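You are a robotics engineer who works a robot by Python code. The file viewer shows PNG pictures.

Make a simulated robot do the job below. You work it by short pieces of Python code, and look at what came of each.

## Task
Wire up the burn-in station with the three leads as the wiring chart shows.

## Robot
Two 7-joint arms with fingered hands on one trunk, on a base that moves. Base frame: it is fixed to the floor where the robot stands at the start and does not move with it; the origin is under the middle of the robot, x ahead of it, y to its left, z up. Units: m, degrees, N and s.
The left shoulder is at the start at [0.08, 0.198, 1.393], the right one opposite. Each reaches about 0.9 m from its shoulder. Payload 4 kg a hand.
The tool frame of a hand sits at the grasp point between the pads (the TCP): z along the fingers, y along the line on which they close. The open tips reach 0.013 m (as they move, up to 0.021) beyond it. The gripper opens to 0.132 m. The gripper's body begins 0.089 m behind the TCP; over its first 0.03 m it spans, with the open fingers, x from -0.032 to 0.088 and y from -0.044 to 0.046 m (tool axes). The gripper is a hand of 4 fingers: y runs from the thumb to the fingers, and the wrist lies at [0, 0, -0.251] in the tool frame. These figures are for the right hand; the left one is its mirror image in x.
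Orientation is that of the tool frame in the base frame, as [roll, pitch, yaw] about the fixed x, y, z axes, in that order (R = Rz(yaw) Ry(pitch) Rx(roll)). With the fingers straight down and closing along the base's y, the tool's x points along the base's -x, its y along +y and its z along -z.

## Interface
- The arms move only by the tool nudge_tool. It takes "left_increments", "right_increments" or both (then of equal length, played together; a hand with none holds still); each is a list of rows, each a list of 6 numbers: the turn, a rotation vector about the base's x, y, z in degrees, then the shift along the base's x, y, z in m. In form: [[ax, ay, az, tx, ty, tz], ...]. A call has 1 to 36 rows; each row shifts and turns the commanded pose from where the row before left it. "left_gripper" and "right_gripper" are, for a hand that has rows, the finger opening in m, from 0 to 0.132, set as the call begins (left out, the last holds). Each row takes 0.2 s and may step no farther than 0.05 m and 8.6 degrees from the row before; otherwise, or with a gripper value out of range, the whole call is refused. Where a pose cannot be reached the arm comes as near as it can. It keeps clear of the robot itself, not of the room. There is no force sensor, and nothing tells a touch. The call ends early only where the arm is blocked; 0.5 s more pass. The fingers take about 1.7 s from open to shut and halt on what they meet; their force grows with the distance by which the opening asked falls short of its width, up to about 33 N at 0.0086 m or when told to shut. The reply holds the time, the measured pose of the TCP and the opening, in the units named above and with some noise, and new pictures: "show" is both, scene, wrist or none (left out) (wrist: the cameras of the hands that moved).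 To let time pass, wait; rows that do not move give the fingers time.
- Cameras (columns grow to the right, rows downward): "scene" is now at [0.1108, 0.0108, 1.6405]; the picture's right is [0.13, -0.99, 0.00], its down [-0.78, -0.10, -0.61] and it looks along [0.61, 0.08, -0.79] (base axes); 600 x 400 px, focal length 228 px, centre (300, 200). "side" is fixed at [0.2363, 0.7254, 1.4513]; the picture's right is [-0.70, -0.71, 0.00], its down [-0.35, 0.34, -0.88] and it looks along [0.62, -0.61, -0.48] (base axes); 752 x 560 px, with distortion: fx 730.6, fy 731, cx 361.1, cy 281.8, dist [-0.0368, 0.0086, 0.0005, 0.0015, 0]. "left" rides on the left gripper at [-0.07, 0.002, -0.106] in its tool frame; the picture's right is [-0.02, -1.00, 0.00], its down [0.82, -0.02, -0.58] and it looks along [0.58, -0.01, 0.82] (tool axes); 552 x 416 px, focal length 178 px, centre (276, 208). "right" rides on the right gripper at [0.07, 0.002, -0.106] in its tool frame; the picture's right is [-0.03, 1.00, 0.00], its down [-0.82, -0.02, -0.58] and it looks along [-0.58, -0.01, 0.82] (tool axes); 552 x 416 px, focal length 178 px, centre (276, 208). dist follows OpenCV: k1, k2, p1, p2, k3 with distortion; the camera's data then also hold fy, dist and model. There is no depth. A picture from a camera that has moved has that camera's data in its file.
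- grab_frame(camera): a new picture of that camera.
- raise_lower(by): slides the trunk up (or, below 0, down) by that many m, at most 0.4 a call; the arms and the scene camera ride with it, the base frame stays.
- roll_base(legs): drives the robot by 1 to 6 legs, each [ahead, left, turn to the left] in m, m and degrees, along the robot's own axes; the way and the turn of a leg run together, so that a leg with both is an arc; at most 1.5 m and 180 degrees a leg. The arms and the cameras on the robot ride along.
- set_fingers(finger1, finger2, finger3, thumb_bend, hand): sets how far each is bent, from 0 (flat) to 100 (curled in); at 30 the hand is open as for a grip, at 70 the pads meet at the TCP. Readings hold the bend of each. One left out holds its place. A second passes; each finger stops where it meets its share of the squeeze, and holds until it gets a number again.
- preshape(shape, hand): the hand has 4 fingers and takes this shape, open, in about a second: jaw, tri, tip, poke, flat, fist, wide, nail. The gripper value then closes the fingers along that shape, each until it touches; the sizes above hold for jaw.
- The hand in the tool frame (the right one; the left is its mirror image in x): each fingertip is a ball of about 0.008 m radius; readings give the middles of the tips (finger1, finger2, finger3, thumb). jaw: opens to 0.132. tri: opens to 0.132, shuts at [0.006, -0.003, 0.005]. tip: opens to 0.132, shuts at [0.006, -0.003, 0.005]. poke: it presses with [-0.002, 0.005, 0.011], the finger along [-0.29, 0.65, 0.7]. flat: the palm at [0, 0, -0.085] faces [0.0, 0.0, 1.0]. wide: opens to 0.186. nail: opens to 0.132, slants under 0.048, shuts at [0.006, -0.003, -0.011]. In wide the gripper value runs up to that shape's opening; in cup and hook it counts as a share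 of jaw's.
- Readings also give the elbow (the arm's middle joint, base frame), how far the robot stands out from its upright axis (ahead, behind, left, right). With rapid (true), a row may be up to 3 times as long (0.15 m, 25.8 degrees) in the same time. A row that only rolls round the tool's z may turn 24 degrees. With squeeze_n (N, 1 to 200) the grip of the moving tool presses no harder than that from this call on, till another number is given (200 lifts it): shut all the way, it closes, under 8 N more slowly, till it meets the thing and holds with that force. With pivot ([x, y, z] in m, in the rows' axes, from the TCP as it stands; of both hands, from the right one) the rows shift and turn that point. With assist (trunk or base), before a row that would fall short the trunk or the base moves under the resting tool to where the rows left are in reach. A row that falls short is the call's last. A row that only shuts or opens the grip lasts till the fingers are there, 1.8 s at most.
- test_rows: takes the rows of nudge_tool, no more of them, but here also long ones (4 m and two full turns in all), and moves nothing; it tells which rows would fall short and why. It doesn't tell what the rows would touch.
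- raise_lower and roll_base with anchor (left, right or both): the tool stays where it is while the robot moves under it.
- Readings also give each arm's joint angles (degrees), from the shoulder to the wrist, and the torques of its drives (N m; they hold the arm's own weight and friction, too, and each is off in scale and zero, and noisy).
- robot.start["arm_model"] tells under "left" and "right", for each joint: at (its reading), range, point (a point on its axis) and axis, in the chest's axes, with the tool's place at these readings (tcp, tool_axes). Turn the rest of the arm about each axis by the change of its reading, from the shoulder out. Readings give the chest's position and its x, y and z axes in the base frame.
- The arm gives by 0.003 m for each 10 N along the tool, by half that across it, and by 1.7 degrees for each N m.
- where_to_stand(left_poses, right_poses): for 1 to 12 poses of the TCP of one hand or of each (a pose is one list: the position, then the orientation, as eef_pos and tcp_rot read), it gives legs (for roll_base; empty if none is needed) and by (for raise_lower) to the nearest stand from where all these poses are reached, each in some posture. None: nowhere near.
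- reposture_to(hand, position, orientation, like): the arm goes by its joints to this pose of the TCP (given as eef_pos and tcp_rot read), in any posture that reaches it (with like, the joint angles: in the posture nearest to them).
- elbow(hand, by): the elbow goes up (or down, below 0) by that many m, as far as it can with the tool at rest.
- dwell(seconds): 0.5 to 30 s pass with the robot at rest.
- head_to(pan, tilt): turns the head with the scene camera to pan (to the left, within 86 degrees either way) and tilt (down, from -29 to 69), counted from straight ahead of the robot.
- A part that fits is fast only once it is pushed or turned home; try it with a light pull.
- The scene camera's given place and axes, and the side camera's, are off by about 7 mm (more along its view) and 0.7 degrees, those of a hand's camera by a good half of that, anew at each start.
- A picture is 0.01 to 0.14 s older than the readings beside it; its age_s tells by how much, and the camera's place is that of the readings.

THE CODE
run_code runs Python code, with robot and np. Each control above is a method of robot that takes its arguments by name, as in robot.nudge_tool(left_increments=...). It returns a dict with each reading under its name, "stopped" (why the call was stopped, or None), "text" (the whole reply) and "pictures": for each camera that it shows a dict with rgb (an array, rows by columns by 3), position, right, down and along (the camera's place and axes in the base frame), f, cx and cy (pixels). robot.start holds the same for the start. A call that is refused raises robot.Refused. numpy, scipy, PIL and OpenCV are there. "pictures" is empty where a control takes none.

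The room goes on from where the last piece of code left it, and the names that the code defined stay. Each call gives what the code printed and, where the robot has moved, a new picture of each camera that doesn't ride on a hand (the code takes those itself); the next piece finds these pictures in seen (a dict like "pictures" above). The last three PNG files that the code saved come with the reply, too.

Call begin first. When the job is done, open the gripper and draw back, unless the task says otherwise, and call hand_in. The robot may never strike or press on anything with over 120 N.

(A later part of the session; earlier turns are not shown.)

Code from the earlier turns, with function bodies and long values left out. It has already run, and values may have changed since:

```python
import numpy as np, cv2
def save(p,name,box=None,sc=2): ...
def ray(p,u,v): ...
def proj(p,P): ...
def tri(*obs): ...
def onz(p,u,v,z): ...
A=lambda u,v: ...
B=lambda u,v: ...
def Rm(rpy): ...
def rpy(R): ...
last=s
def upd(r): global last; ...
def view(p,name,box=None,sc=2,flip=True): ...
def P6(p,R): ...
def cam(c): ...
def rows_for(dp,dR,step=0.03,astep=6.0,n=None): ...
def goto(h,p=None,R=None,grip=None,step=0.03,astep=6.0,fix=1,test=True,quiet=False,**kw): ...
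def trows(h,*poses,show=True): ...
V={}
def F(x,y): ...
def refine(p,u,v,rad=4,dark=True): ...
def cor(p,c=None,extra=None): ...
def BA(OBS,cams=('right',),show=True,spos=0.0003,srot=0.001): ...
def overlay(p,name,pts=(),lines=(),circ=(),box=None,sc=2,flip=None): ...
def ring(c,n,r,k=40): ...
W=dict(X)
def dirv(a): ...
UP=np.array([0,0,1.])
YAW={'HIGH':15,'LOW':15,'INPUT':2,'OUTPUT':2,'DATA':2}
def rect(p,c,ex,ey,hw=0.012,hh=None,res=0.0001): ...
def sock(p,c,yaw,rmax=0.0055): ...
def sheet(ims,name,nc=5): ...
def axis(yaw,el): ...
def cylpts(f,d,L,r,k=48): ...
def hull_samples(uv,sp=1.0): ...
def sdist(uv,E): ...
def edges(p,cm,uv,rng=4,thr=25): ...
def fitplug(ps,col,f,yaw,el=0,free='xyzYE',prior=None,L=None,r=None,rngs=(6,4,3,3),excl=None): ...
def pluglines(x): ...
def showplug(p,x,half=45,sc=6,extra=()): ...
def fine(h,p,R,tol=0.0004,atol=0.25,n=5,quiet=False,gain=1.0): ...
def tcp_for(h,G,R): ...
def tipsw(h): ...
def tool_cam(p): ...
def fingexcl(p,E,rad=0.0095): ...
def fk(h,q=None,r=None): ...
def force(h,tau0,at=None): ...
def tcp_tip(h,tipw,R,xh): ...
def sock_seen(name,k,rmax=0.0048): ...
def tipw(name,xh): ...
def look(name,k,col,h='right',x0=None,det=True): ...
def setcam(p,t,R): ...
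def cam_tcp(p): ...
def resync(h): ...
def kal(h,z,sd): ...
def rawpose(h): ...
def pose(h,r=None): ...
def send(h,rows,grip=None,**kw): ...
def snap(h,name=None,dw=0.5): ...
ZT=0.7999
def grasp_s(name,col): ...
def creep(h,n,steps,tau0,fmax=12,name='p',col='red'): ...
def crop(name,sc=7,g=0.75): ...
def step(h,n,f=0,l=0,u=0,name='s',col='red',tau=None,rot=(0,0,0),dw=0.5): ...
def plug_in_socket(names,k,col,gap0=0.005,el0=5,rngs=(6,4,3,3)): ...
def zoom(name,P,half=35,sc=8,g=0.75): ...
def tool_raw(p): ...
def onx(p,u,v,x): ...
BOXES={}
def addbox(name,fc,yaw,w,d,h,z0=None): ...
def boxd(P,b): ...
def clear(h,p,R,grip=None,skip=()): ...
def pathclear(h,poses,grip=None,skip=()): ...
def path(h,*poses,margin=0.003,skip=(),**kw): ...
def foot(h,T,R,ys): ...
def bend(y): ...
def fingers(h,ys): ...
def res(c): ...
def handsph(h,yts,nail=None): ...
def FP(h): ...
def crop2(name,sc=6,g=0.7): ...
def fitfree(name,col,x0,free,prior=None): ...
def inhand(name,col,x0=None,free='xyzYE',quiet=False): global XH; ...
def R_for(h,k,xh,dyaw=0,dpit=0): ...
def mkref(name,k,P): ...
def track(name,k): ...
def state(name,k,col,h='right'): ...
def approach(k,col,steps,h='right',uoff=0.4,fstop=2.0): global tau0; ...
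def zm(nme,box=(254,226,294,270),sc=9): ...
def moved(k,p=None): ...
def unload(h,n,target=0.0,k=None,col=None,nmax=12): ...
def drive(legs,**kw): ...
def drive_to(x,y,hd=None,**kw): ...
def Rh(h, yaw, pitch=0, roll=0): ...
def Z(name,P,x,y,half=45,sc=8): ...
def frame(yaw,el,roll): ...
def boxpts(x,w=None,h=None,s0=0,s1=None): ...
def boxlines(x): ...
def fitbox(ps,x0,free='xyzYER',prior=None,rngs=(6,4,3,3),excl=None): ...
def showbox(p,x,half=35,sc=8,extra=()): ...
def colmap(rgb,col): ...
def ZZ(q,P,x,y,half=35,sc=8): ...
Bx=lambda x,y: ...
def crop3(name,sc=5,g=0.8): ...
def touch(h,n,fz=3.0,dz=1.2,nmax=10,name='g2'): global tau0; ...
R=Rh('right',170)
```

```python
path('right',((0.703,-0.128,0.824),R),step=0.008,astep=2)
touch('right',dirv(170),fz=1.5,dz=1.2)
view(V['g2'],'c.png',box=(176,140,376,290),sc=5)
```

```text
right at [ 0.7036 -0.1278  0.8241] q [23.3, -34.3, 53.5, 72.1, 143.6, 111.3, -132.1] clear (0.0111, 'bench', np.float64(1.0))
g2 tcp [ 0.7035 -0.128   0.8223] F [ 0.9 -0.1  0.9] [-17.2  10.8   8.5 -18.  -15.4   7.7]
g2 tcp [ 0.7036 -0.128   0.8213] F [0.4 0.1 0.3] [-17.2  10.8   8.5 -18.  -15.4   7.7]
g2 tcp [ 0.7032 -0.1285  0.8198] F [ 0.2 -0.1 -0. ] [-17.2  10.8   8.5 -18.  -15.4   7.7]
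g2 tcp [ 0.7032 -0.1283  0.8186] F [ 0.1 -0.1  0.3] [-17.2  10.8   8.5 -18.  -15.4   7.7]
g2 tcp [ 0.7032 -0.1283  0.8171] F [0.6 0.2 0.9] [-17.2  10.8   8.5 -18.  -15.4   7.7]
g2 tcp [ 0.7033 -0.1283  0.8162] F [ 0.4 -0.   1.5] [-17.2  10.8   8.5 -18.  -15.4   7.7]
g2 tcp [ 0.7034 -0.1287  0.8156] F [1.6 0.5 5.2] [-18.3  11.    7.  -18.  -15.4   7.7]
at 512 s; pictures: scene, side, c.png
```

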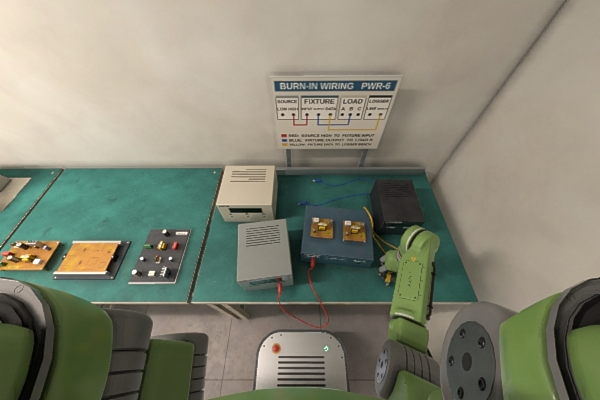

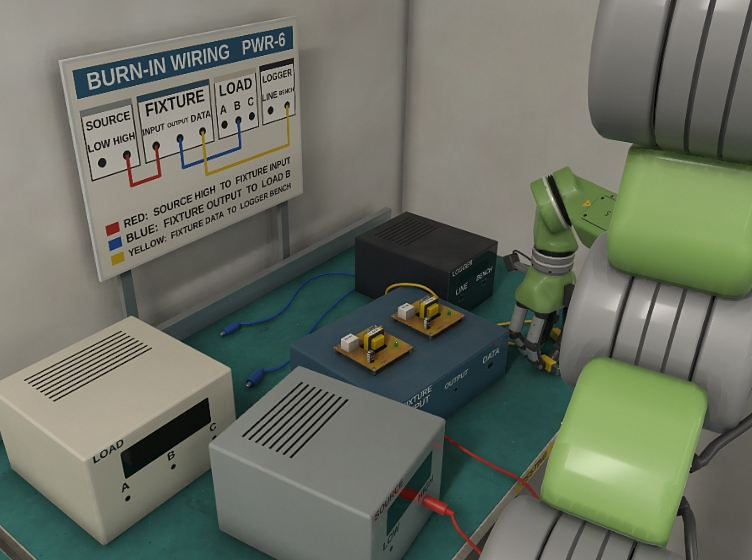

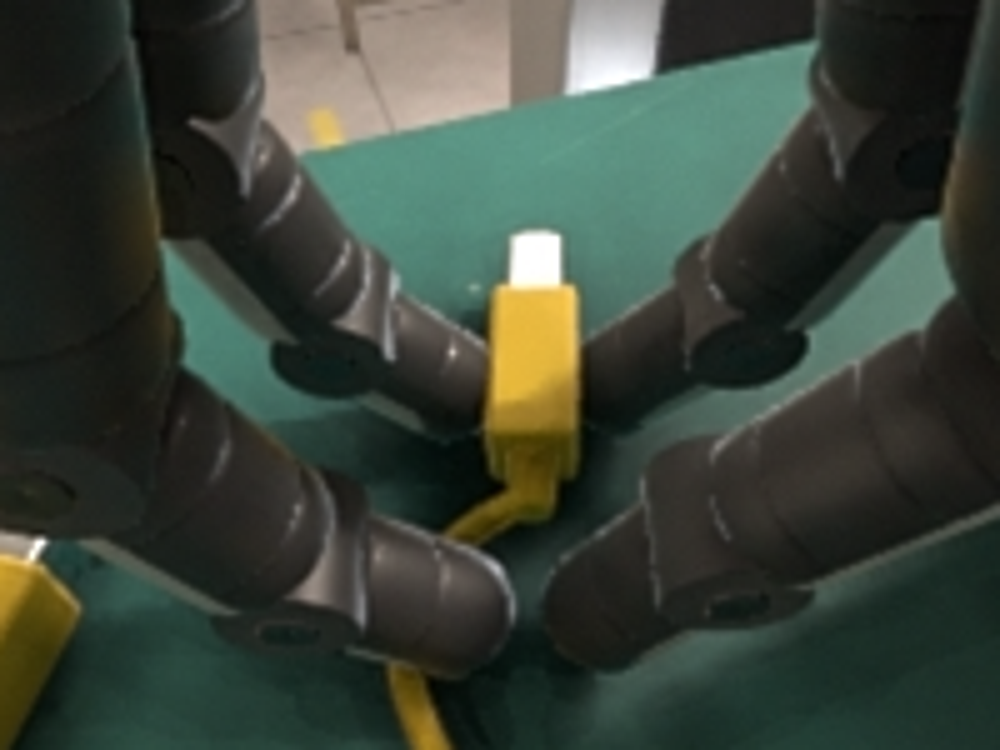

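```python
step('right',dirv(170),0,0,0.8,'s',col=None)
print(fingers('right',[0.009,0.02,0.023,0.009]))
view(snap('right','t'),'c.png',box=(176,140,376,290),sc=5)
p0,R0=pose('right')
path('right',(p0+UP*0.02,R0),step=0.005,skip=('bench',))
path('right',(p0+UP*0.06,R0),step=0.015)
view(snap('right','y_set'),'d.png')
```

```text
s tcp [ 0.7034 -0.1287  0.8164] F [-0.5 -0.   2.6] [-18.5  10.    8.6 -18.  -15.4   7.7]
[ 0.0102  0.0163 -0.0191 -0.0099]
right at [ 0.7037 -0.1293  0.8364] q [23.7, -35.3, 55.2, 73.0, 142.5, 113.6, -133.6] clear (0.0195, 'fixture', np.float64(0.07))
right at [ 0.7041 -0.1279  0.8761] q [23.0, -38.7, 61.3, 75.7, 138.0, 121.6, -137.4] clear (0.0197, 'fixture', np.float64(0.07))
at 521 s; pictures: scene, side, c.png, d.png
```

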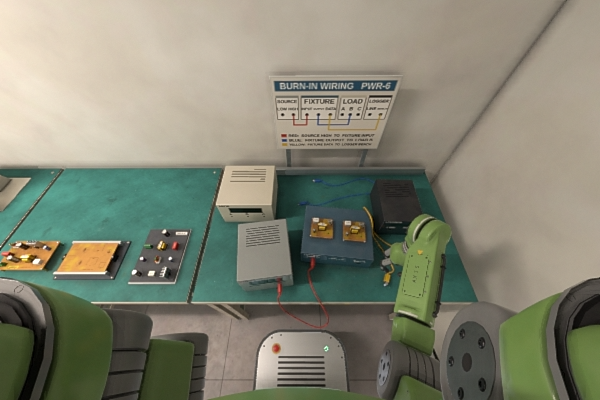

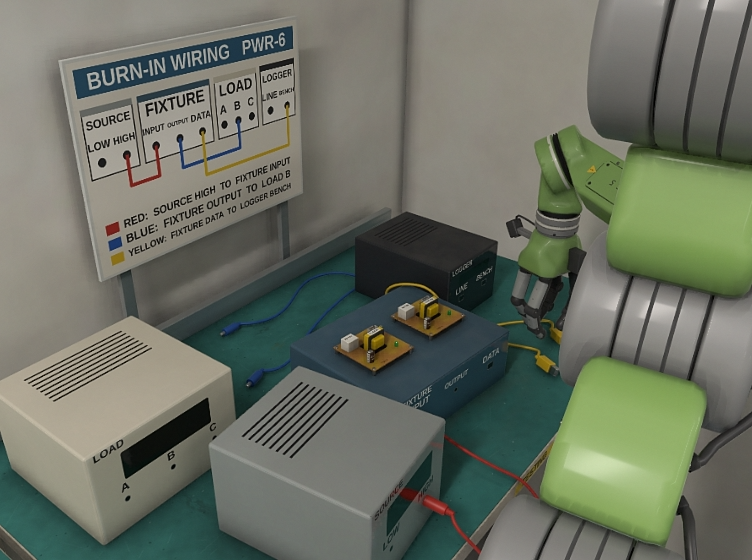

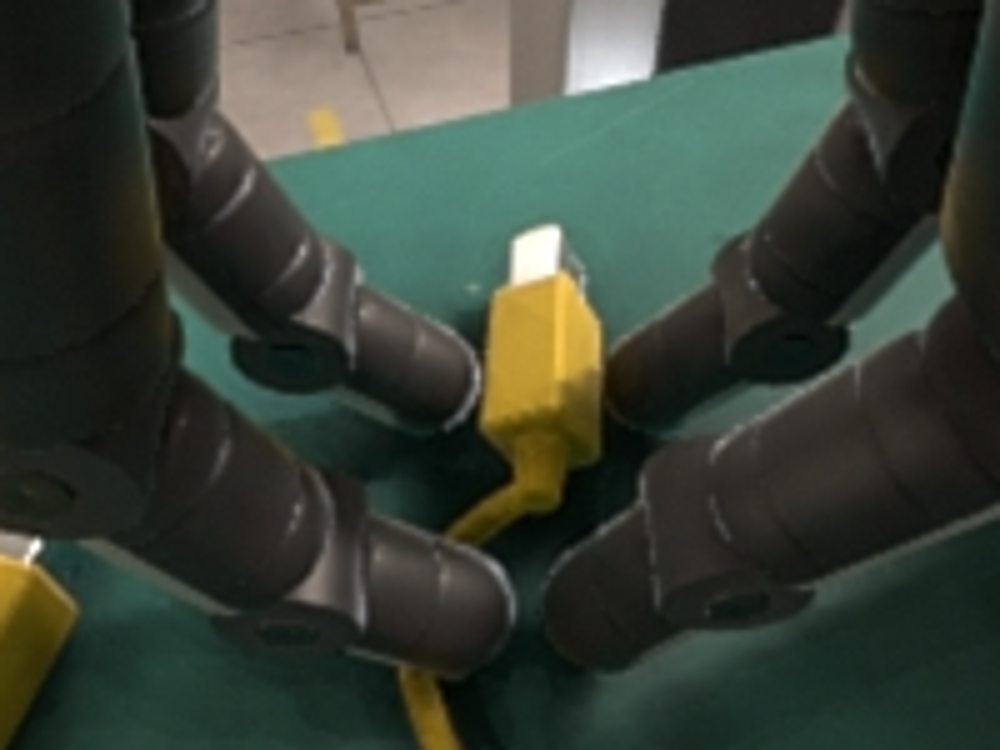

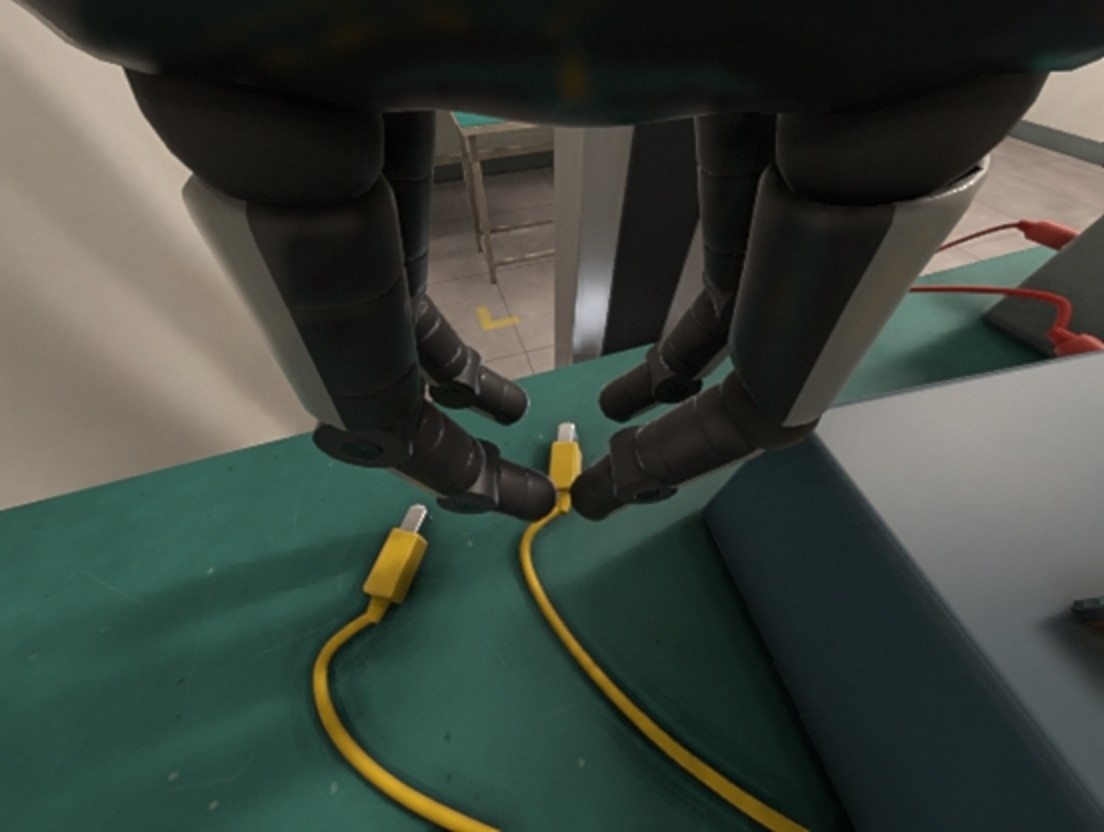

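```python
path('right',((0.75,-0.135,0.93),Rh('right',160)),step=0.02)
path('right',((0.78,-0.12,0.99),Rh('right',140)),((0.80,-0.06,1.0),Rh('right',70)),((0.80,0.0,1.0),Rh('right',10)),step=0.025)
for h in ['right']: print(last[h+'_elbow'])
save(cam('scene'),'b.png',box=(150,120,500,360),sc=4)
```

```text
right at [ 0.7503 -0.1345  0.9293] q [22.3, -30.9, 67.8, 68.6, 130.5, 133.6, -134.3] clear (0.0237, 'fixture', np.float64(0.14))
right at [ 0.7988 -0.0004  0.9998] q [0.6, -18.6, 65.1, 67.9, 116.1, 152.2, 23.4] clear (0.0554, 'fixture', np.float64(0.07))
[0.5101, -0.036, 1.16]
at 529 s; pictures: scene, side, b.png
```

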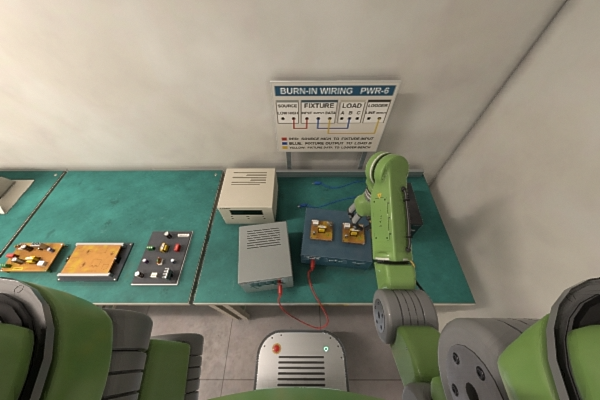

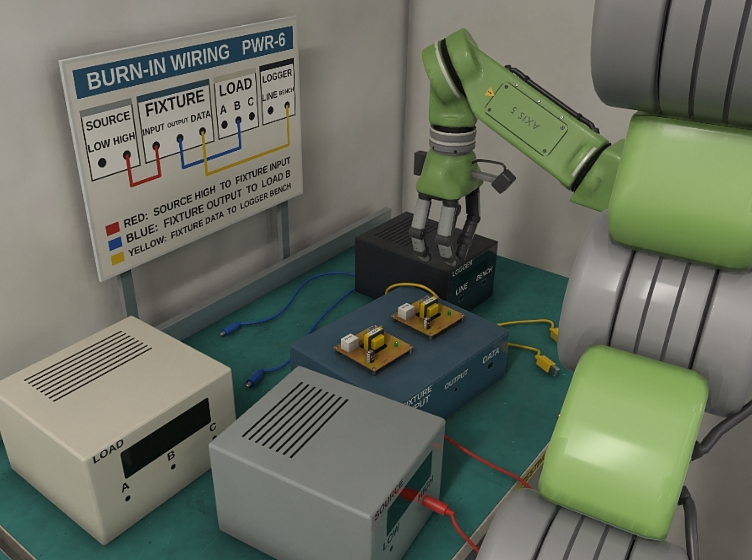

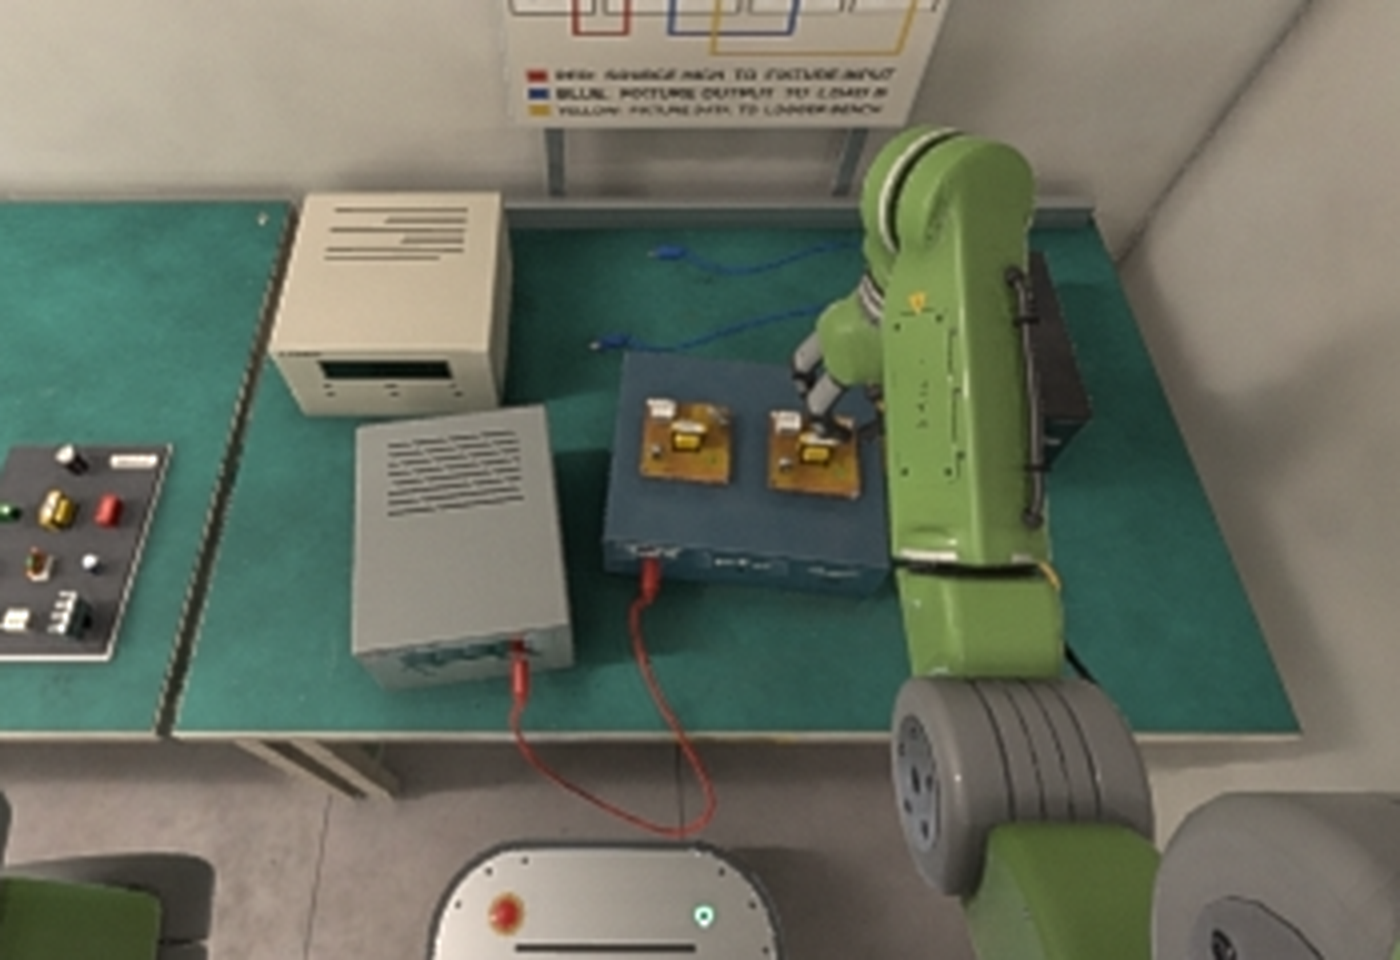

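```python
drive_to(0.42,0.215)
for P,R in [((0.80,0.33,0.99),Rh('right',7,10)),((0.80,0.43,0.98),Rh('right',7,10)),((0.80,0.45,0.96),Rh('right',7,10,30)),((0.80,0.43,0.845),Rh('right',7,5,40))]:
    print(P,pathclear('right',[(P,R)]));trows('right',(P,R))
```

```text
base [0.4236, 0.212, 7.5] chest [0.4223, 0.2146, 1.4065] R [0.9096 0.0734 0.9993] L [0.3201 0.9331 1.0486]
(0.8, 0.33, 0.99) (0.0421, 'source', np.float64(1.0))
every row is in reach
(0.8, 0.43, 0.98) (0.0338, 'source', np.float64(1.0))
every row is in reach
(0.8, 0.45, 0.96) (0.0196, 'source', np.float64(0.93))
every row is in reach
(0.8, 0.43, 0.845) (-0.0047, 'source', np.float64(1.0))
right hand would fall short: row 1 (row 1: the arm is stretched; short by 0.054 m and 5.0 degrees; the last pose is in reach with the trunk moved by -0.15 m; with assist the robot looks for a place from which the rows are in reach)
at 532 s; pictures: scene, side
```

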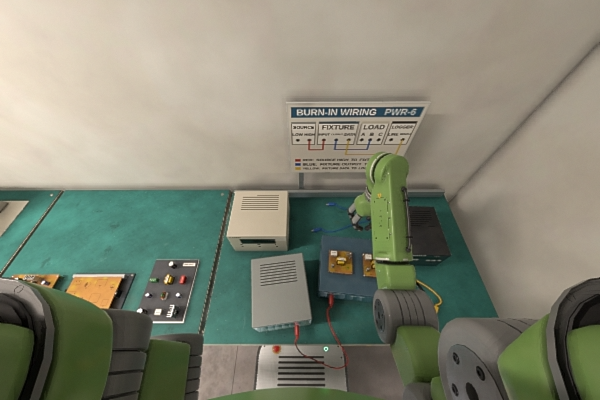

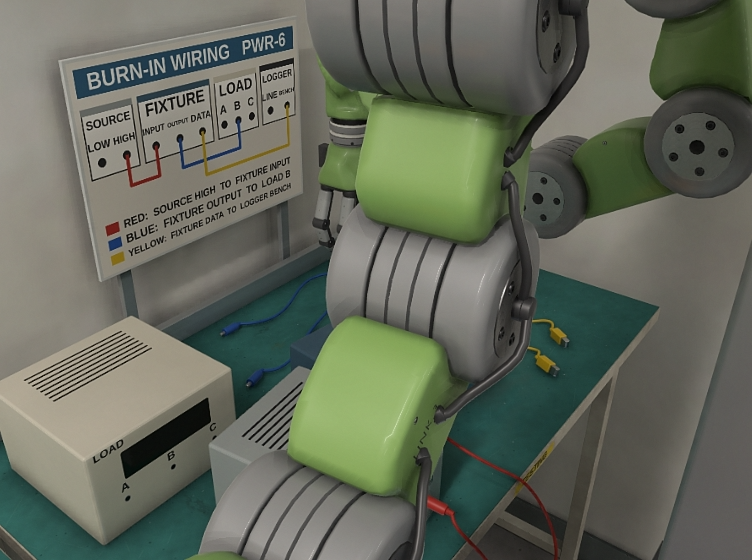

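```python
path('right',((0.84,0.30,0.97),Rh('right',15,0)),step=0.025,grip=0.05)
view(snap('right','L1',1.0),'a.png')
path('right',((0.83,0.42,0.95),Rh('right',7,0)),step=0.025)
view(snap('right','L2',1.0),'b.png')
path('right',((0.81,0.47,0.95),Rh('right',0,3)),step=0.025)
view(snap('right','L3',1.0),'c.png')
```

```text
right at [0.8385 0.2992 0.9721] q [-33.6, -7.5, 49.4, 71.4, 118.9, 149.2, 54.9] clear (0.0296, 'source', np.float64(1.0))
right at [0.8319 0.4187 0.9465] q [-44.6, 16.5, 28.2, 62.7, 128.4, 136.8, 83.4] clear (0.0265, 'load', np.float64(1.0))
right at [0.8104 0.4703 0.9517] q [-51.2, 24.0, 22.7, 59.6, 128.6, 132.4, 99.1] clear (0.0228, 'load', np.float64(0.07))
at 541 s; pictures: scene, side, a.png, b.png, c.png
```

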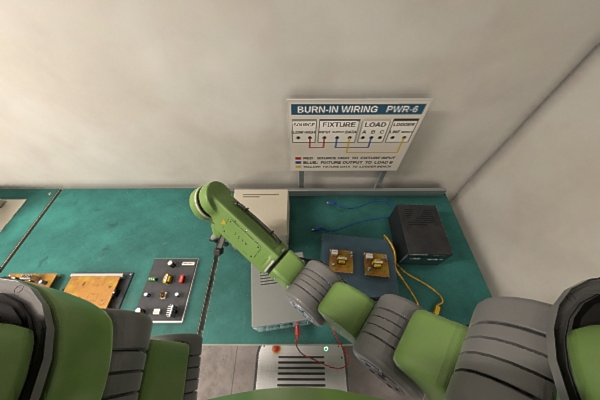

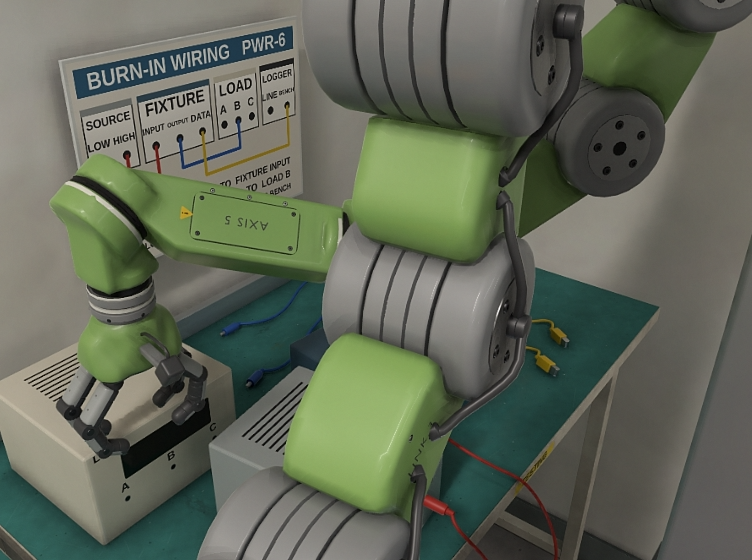

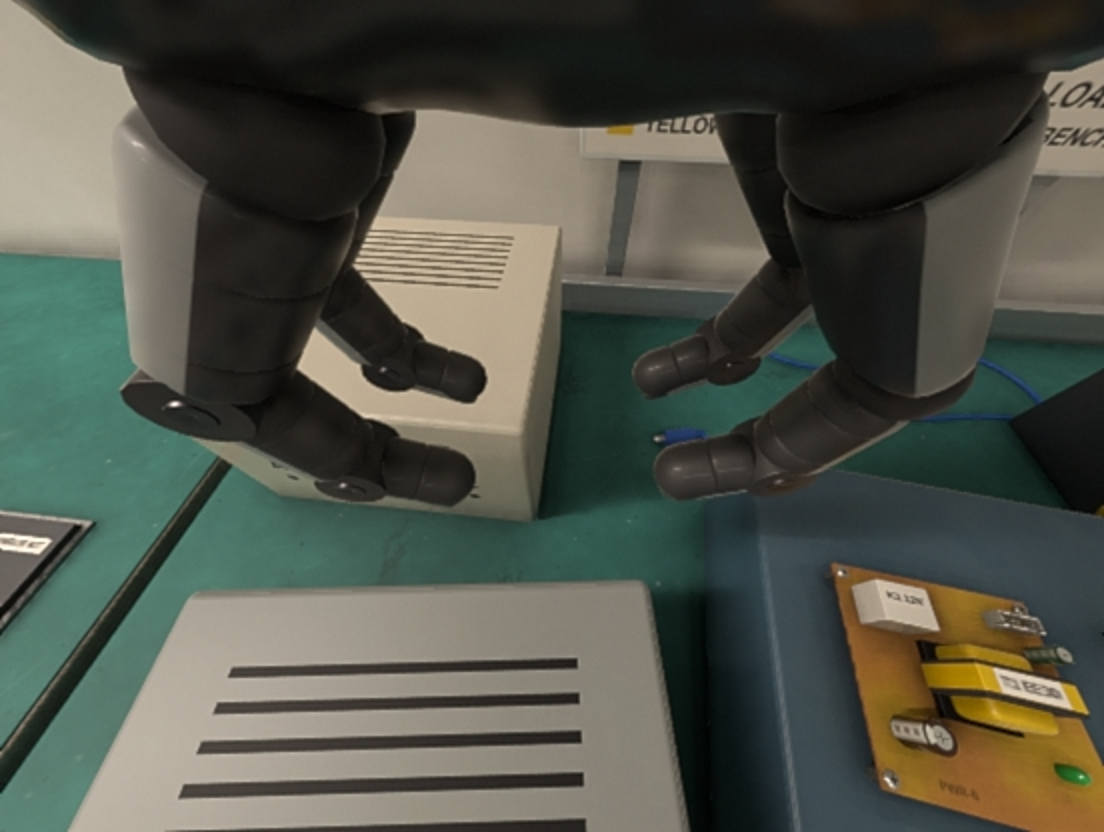

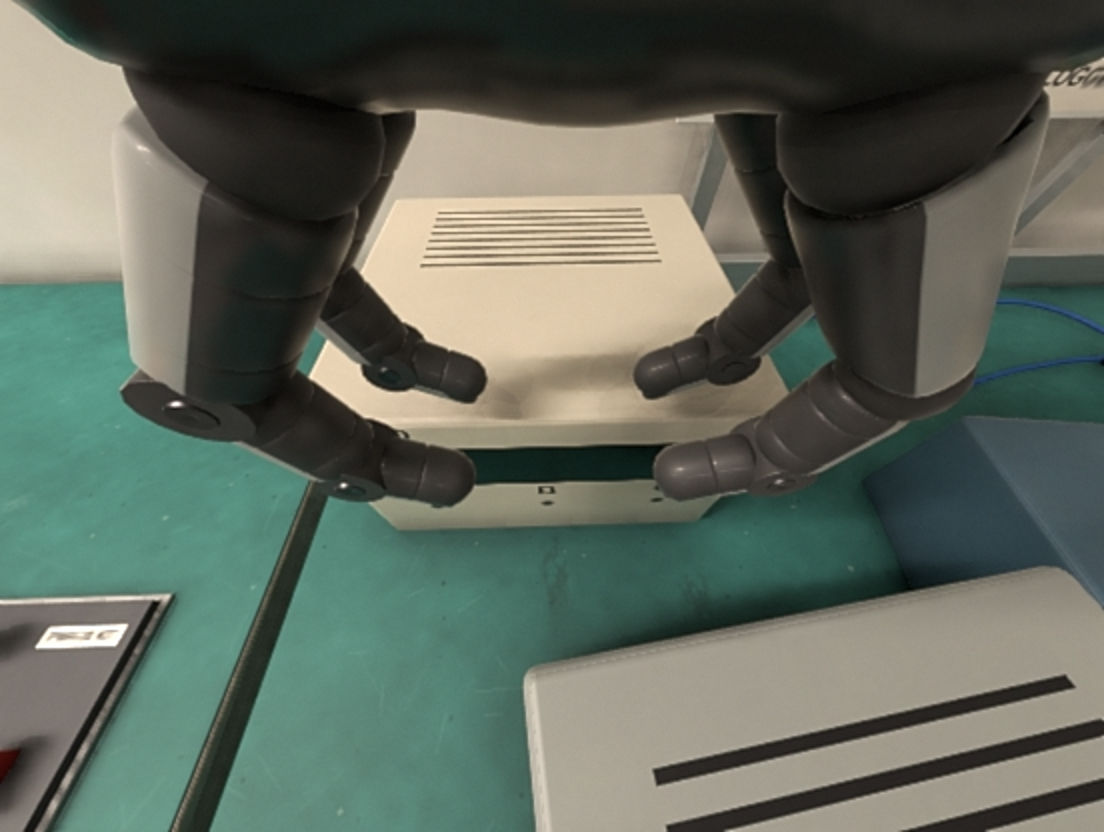

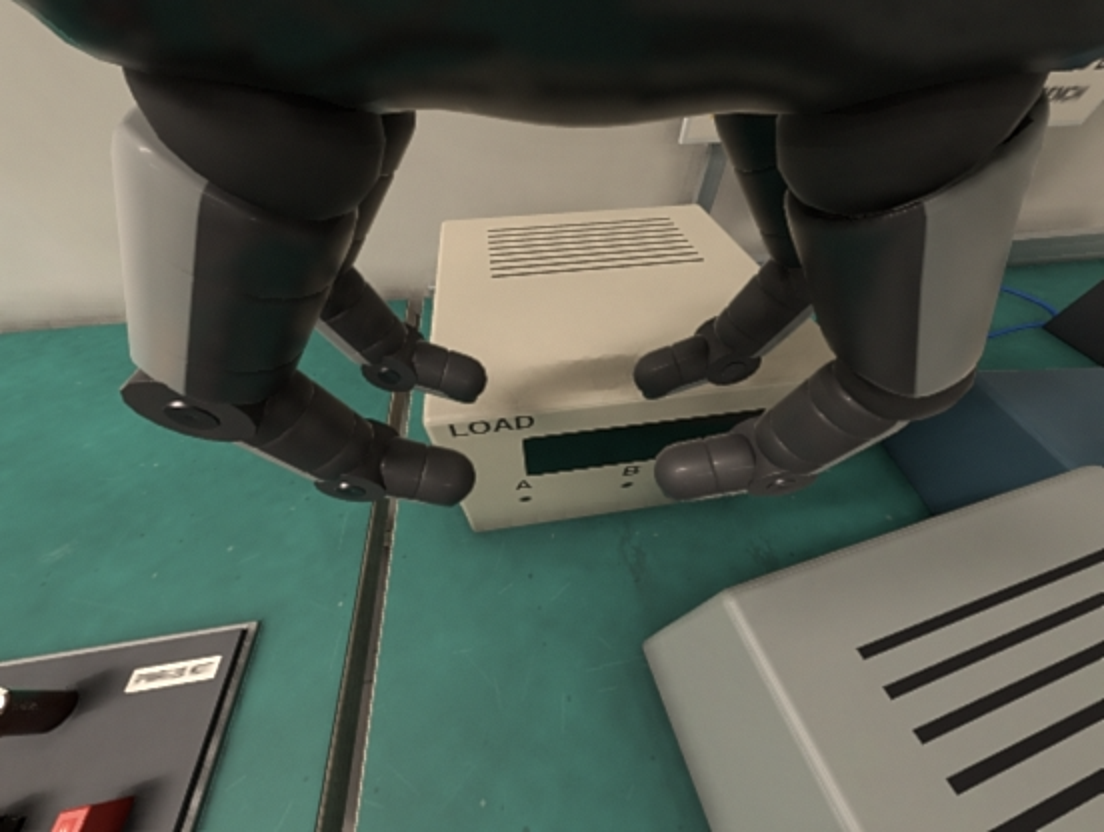

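```python
path('right',((0.77,0.42,0.945),Rh('right',7,15)),step=0.025)
view(snap('right','L4',1.0),'a.png')
path('right',((0.79,0.35,0.945),Rh('right',35,12)),step=0.025)
view(snap('right','L5',1.0),'b.png')
B0=np.array([0.853,0.43,0.845])
sheet([zoom(n,B0,40,6,1.0) for n in ['L2','L3','L4','L5']],'c.png',nc=2)
for n in ['L2','L3','L4','L5']: print(n,proj(cor(V[n]),B0))
```

```text
right at [0.7704 0.4205 0.9455] q [-57.5, 2.1, 30.4, 79.9, 119.5, 130.8, 96.6] clear (0.0111, 'source', np.float64(1.0))
right at [0.7913 0.3513 0.9457] q [-45.3, -10.9, 36.4, 89.1, 130.4, 128.7, 59.9] clear (0.0116, 'source', np.float64(0.36))
L2 [281.0039 169.2393]
L3 [242.5611 177.7759]
L4 [274.4145 185.5411]
L5 [295.0339 195.8493]
at 545 s; pictures: scene, side, a.png, b.png, c.png
```

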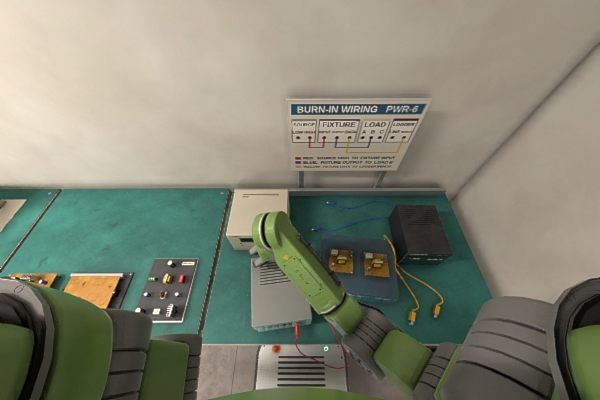

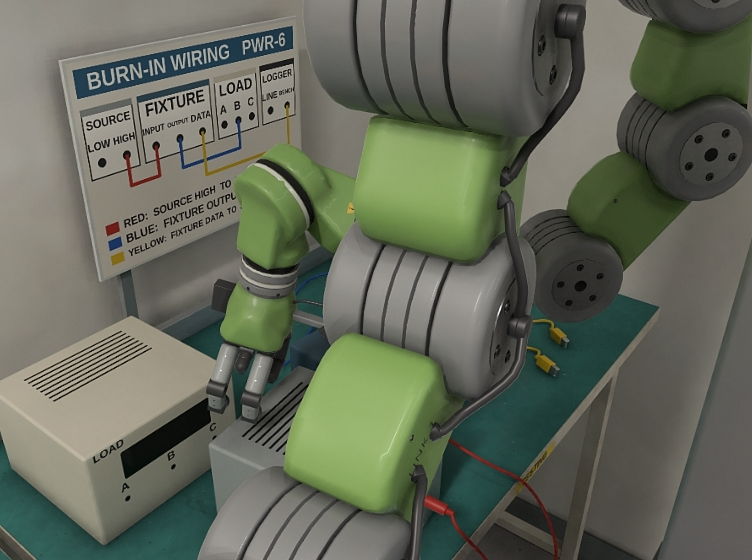

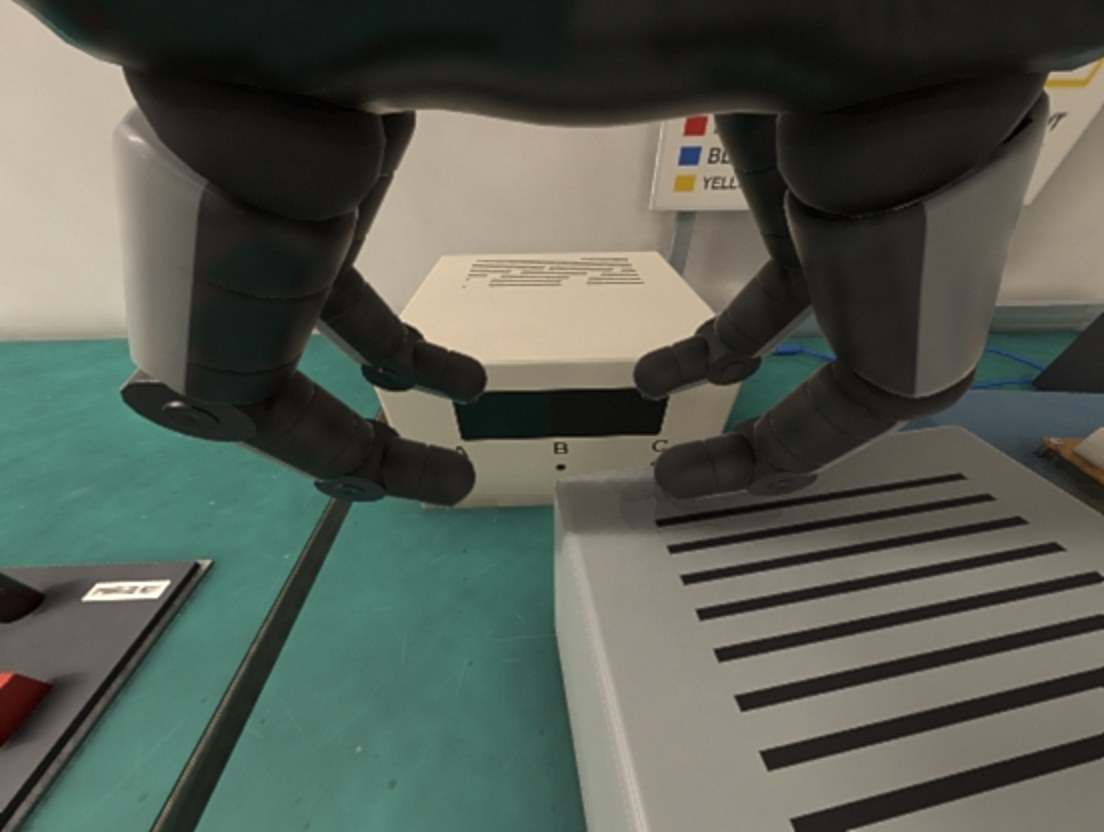

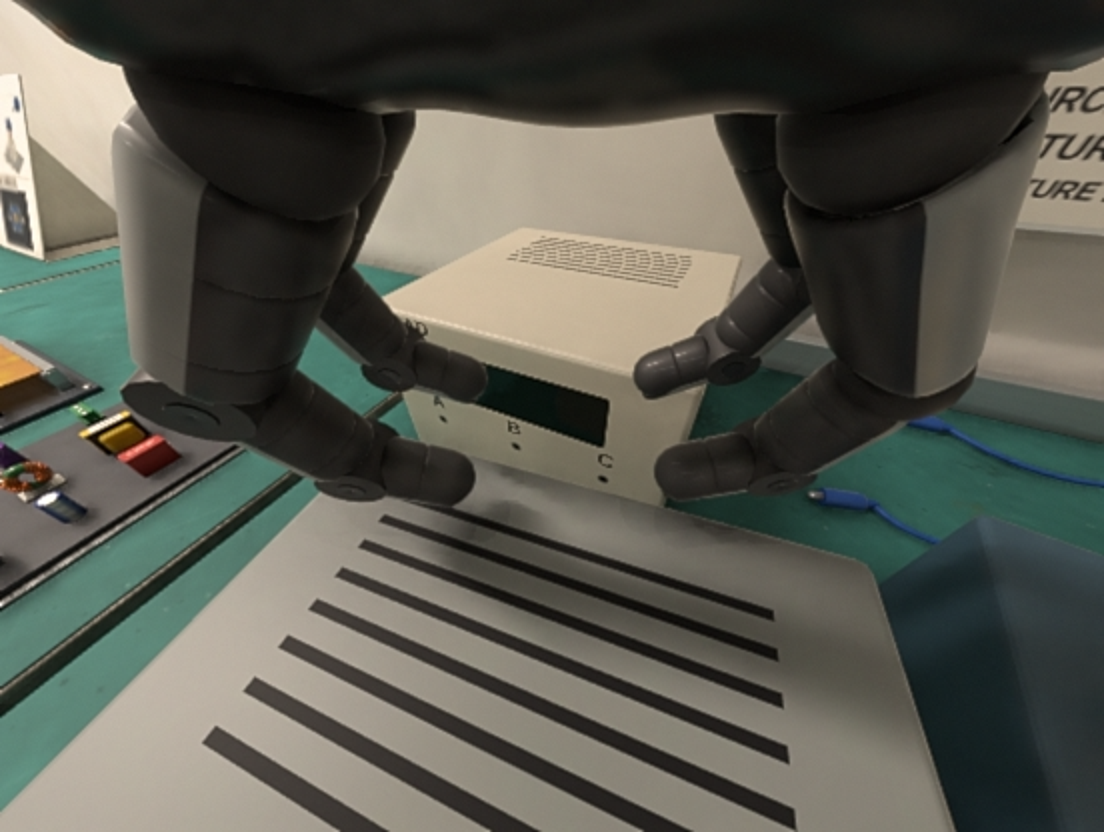

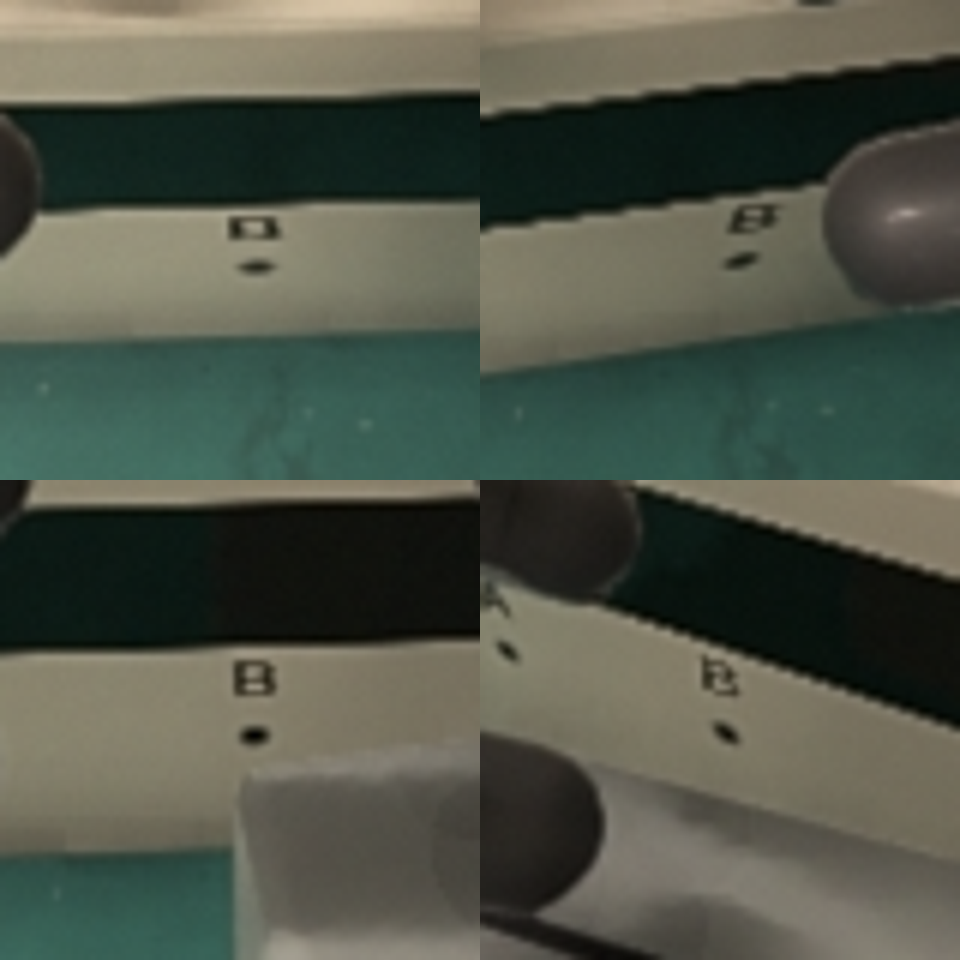

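```python
def dark(n,x,y,r=4):
    u,v=F(x,y);g=V[n]['rgb'].astype(float).mean(2);u0,v0=int(round(u)),int(round(v))
    a=g[v0-r:v0+r,u0-r:u0+r];bg=np.percentile(a,70);w=np.clip(bg-a-0.25*(bg-a.min()),0,None)
    yy,xx=np.mgrid[v0-r:v0+r,u0-r:u0+r]
    return (w*(xx+0.5)).sum()/w.sum(),(w*(yy+0.5)).sum()/w.sum()
O=[('L2','B',*dark('L2',547,502,3)),('L3','B',*dark('L3',627,485,3)),('L4','B',*dark('L4',560,467)),('L5','B',*dark('L5',515,446)),
   ('L3','A',*dark('L3',525,498,3)),('L5','A',*dark('L5',443,419,3)),('L1','A',*dark('L1',293,477,3)),
   ('L2','C',*dark('L2',656,499,3)),('L5','C',*dark('L5',603,479)),('L1','C',*dark('L1',476,495,2))]
for k in 'ABC':
    X,e=tri(*[(cor(V[o[0]]),o[2],o[3]) for o in O if o[1]==k]);print(k,X,e,[onz(cor(V[o[0]]),o[2],o[3],0.8448) for o in O if o[1]==k])
for n,x,y in [('L1',191,592),('L1',645,580),('L2',524,668),('L2',1060,565),('L3',722,591),('L3',1100,465),('L4',556,480),('L4',960,426),('L5',872,565)]:
    print(n,onz(cor(V[n]),*F(x,y),0.9275))
for n,x,y in [('L1',535,519),('L2',393,530),('L2',697,519),('L3',475,531),('L3',643,645),('L4',423,508)]:
    print(n,onz(cor(V[n]),*F(x,y),ZT))
for n,x,y in [('L1',523,432),('L3',426,425),('L1',560,227),('L2',396,199),('L2',682,195)]:
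    print(n,onz(cor(V[n]),*F(x,y),0.927))
```

```text
A [0.8396 0.4898 0.8446] [0.001, 0.0012, 0.0002] [array([0.8385, 0.4899, 0.8448]), array([0.8408, 0.4896, 0.8448]), array([0.8394, 0.4897, 0.8448])]
B [0.848  0.4255 0.8444] [0.0006, 0.0008, 0.0002, 0.0013] [array([0.8474, 0.4259, 0.8448]), array([0.8469, 0.4255, 0.8448]), array([0.8476, 0.4256, 0.8448]), array([0.8492, 0.425 , 0.8448])]
C [0.8569 0.3609 0.8442] [0.0009, 0.0011, 0.0004] [array([0.8558, 0.3617, 0.8448]), array([0.8577, 0.3606, 0.8448]), array([0.8563, 0.3605, 0.8448])]
L1 [0.767  0.4228 0.9275]
L1 [0.8108 0.2596 0.9275]
L2 [0.7676 0.4227 0.9275]
L2 [0.8106 0.2595 0.9275]
L3 [0.7672 0.4214 0.9275]
L3 [0.8094 0.2588 0.9275]
L4 [0.7667 0.4219 0.9275]
L4 [0.8104 0.2576 0.9275]
L5 [0.8124 0.2575 0.9275]
L1 [0.8653 0.323  0.7999]
L2 [0.8351 0.5329 0.7999]
L2 [0.8641 0.3227 0.7999]
L3 [0.836  0.5284 0.7999]
L3 [0.7653 0.421  0.7999]
L4 [0.8376 0.5299 0.7999]
L1 [0.8639 0.323  0.927 ]
L3 [0.8349 0.5276 0.927 ]
L1 [1.0602 0.3496 0.927 ]
L2 [1.0349 0.5568 0.927 ]
L2 [1.0612 0.3484 0.927 ]
at 545 s; pictures: none, as the robot has not moved
```

```python
W['B']=np.array([0.8478,0.4256,0.8446]);YAW['B']=7.8
BOX0=dict(BOXES)
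addbox('load',(0.8478,0.4262),7.8,0.209,0.199,0.1275)
c=np.array([0.7888,0.3403,0])-dirv(14.8)*0.198
addbox('source',c,14.8,0.171,0.198,0.128)
path('right',((0.80,0.40,0.96),Rh('right',40,5)),step=0.025,grip=0.012)
upd(robot.dwell(seconds=1.5));print(last['right_fingertips'])
sd=dict(cam('side'));sd['h']='side';q=cor(sd)
t,R=pose('right');S=handsph('right',np.abs(np.array(last['right_fingertips'])[:,1]))
L=[ring(t+R@s[:3],q['along'],s[3]) for s in S[:-3]]
u,v=proj(q,t-R[:,2]*0.06)
a=overlay(q,None,lines=L,box=(u-80,v-90,u+80,v+80),sc=5);b=overlay(q,None,box=(u-80,v-90,u+80,v+80),sc=5)
sheet([a,b],'a.png',nc=2)
def nailclear(p,R,skip=()):
    S=handsph('right',[0.008,0.0145,0.0145,0.008],nail=True);P=p+S[:,:3]@R.T
    return {k:round(float((boxd(P,BOXES[k])-S[:,3]).min())*1000,1) for k in('source','load','bench')}
n=dirv(7.8)
for s in (0.012,0.015):
  for roll in (0,20,35,50):
    for pit in (0,3,6):
        R=Rh('right',7.8,pit,roll);G=np.array([-0.018,0,-0.0098])
        a=nailclear(W['B']-n*(s+0.0095+0.002)-R@G,R);b=nailclear(W['B']-n*s-R@G,R)
        print(s,roll,pit,'start',a['source'],'end',b['load'],'bench',a['bench'])
```

```text
right at [0.799  0.4009 0.9609] q [-47.0, 2.9, 38.3, 71.7, 125.8, 139.0, 50.7] clear (0.0168, 'source', np.float64(0.07))
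[[0.0179, 0.0145, -0.0111], [-0.0186, 0.0143, -0.0111], [-0.018, -0.0141, -0.0107], [0.018, -0.0138, -0.0113]]
0.012 0 0 start 0.8 end -1.7 bench 37.9
0.012 0 3 start -2.4 end 1.2 bench 36.0
0.012 0 6 start -6.5 end 2.1 bench 34.1
0.012 20 0 start 2.8 end -3.9 bench 26.9
0.012 20 3 start 0.7 end 1.0 bench 26.9
0.012 20 6 start -2.9 end 2.1 bench 25.6
0.012 35 0 start 4.7 end -11.7 bench 18.1
0.012 35 3 start 2.5 end -10.5 bench 18.1
0.012 35 6 start -0.3 end -9.4 bench 18.1
0.012 50 0 start 6.7 end -26.9 bench 10.3
0.012 50 3 start 4.5 end -21.6 bench 10.3
0.012 50 6 start 2.3 end -16.3 bench 10.3
0.015 0 0 start -2.2 end 1.3 bench 37.9
0.015 0 3 start -5.4 end 4.2 bench 36.0
0.015 0 6 start -9.0 end 5.1 bench 34.1
0.015 20 0 start -0.2 end -0.9 bench 26.9
0.015 20 3 start -2.3 end 3.4 bench 26.9
0.015 20 6 start -5.8 end 4.6 bench 25.6
0.015 35 0 start 1.7 end -11.7 bench 18.1
0.015 35 3 start -0.5 end -10.5 bench 18.1
0.015 35 6 start -3.3 end -9.4 bench 18.1
0.015 50 0 start 3.7 end -23.9 bench 10.3
0.015 50 3 start 1.5 end -18.6 bench 10.3
0.015 50 6 start -0.7 end -13.3 bench 10.3
at 548 s; pictures: scene, side, a.png
```

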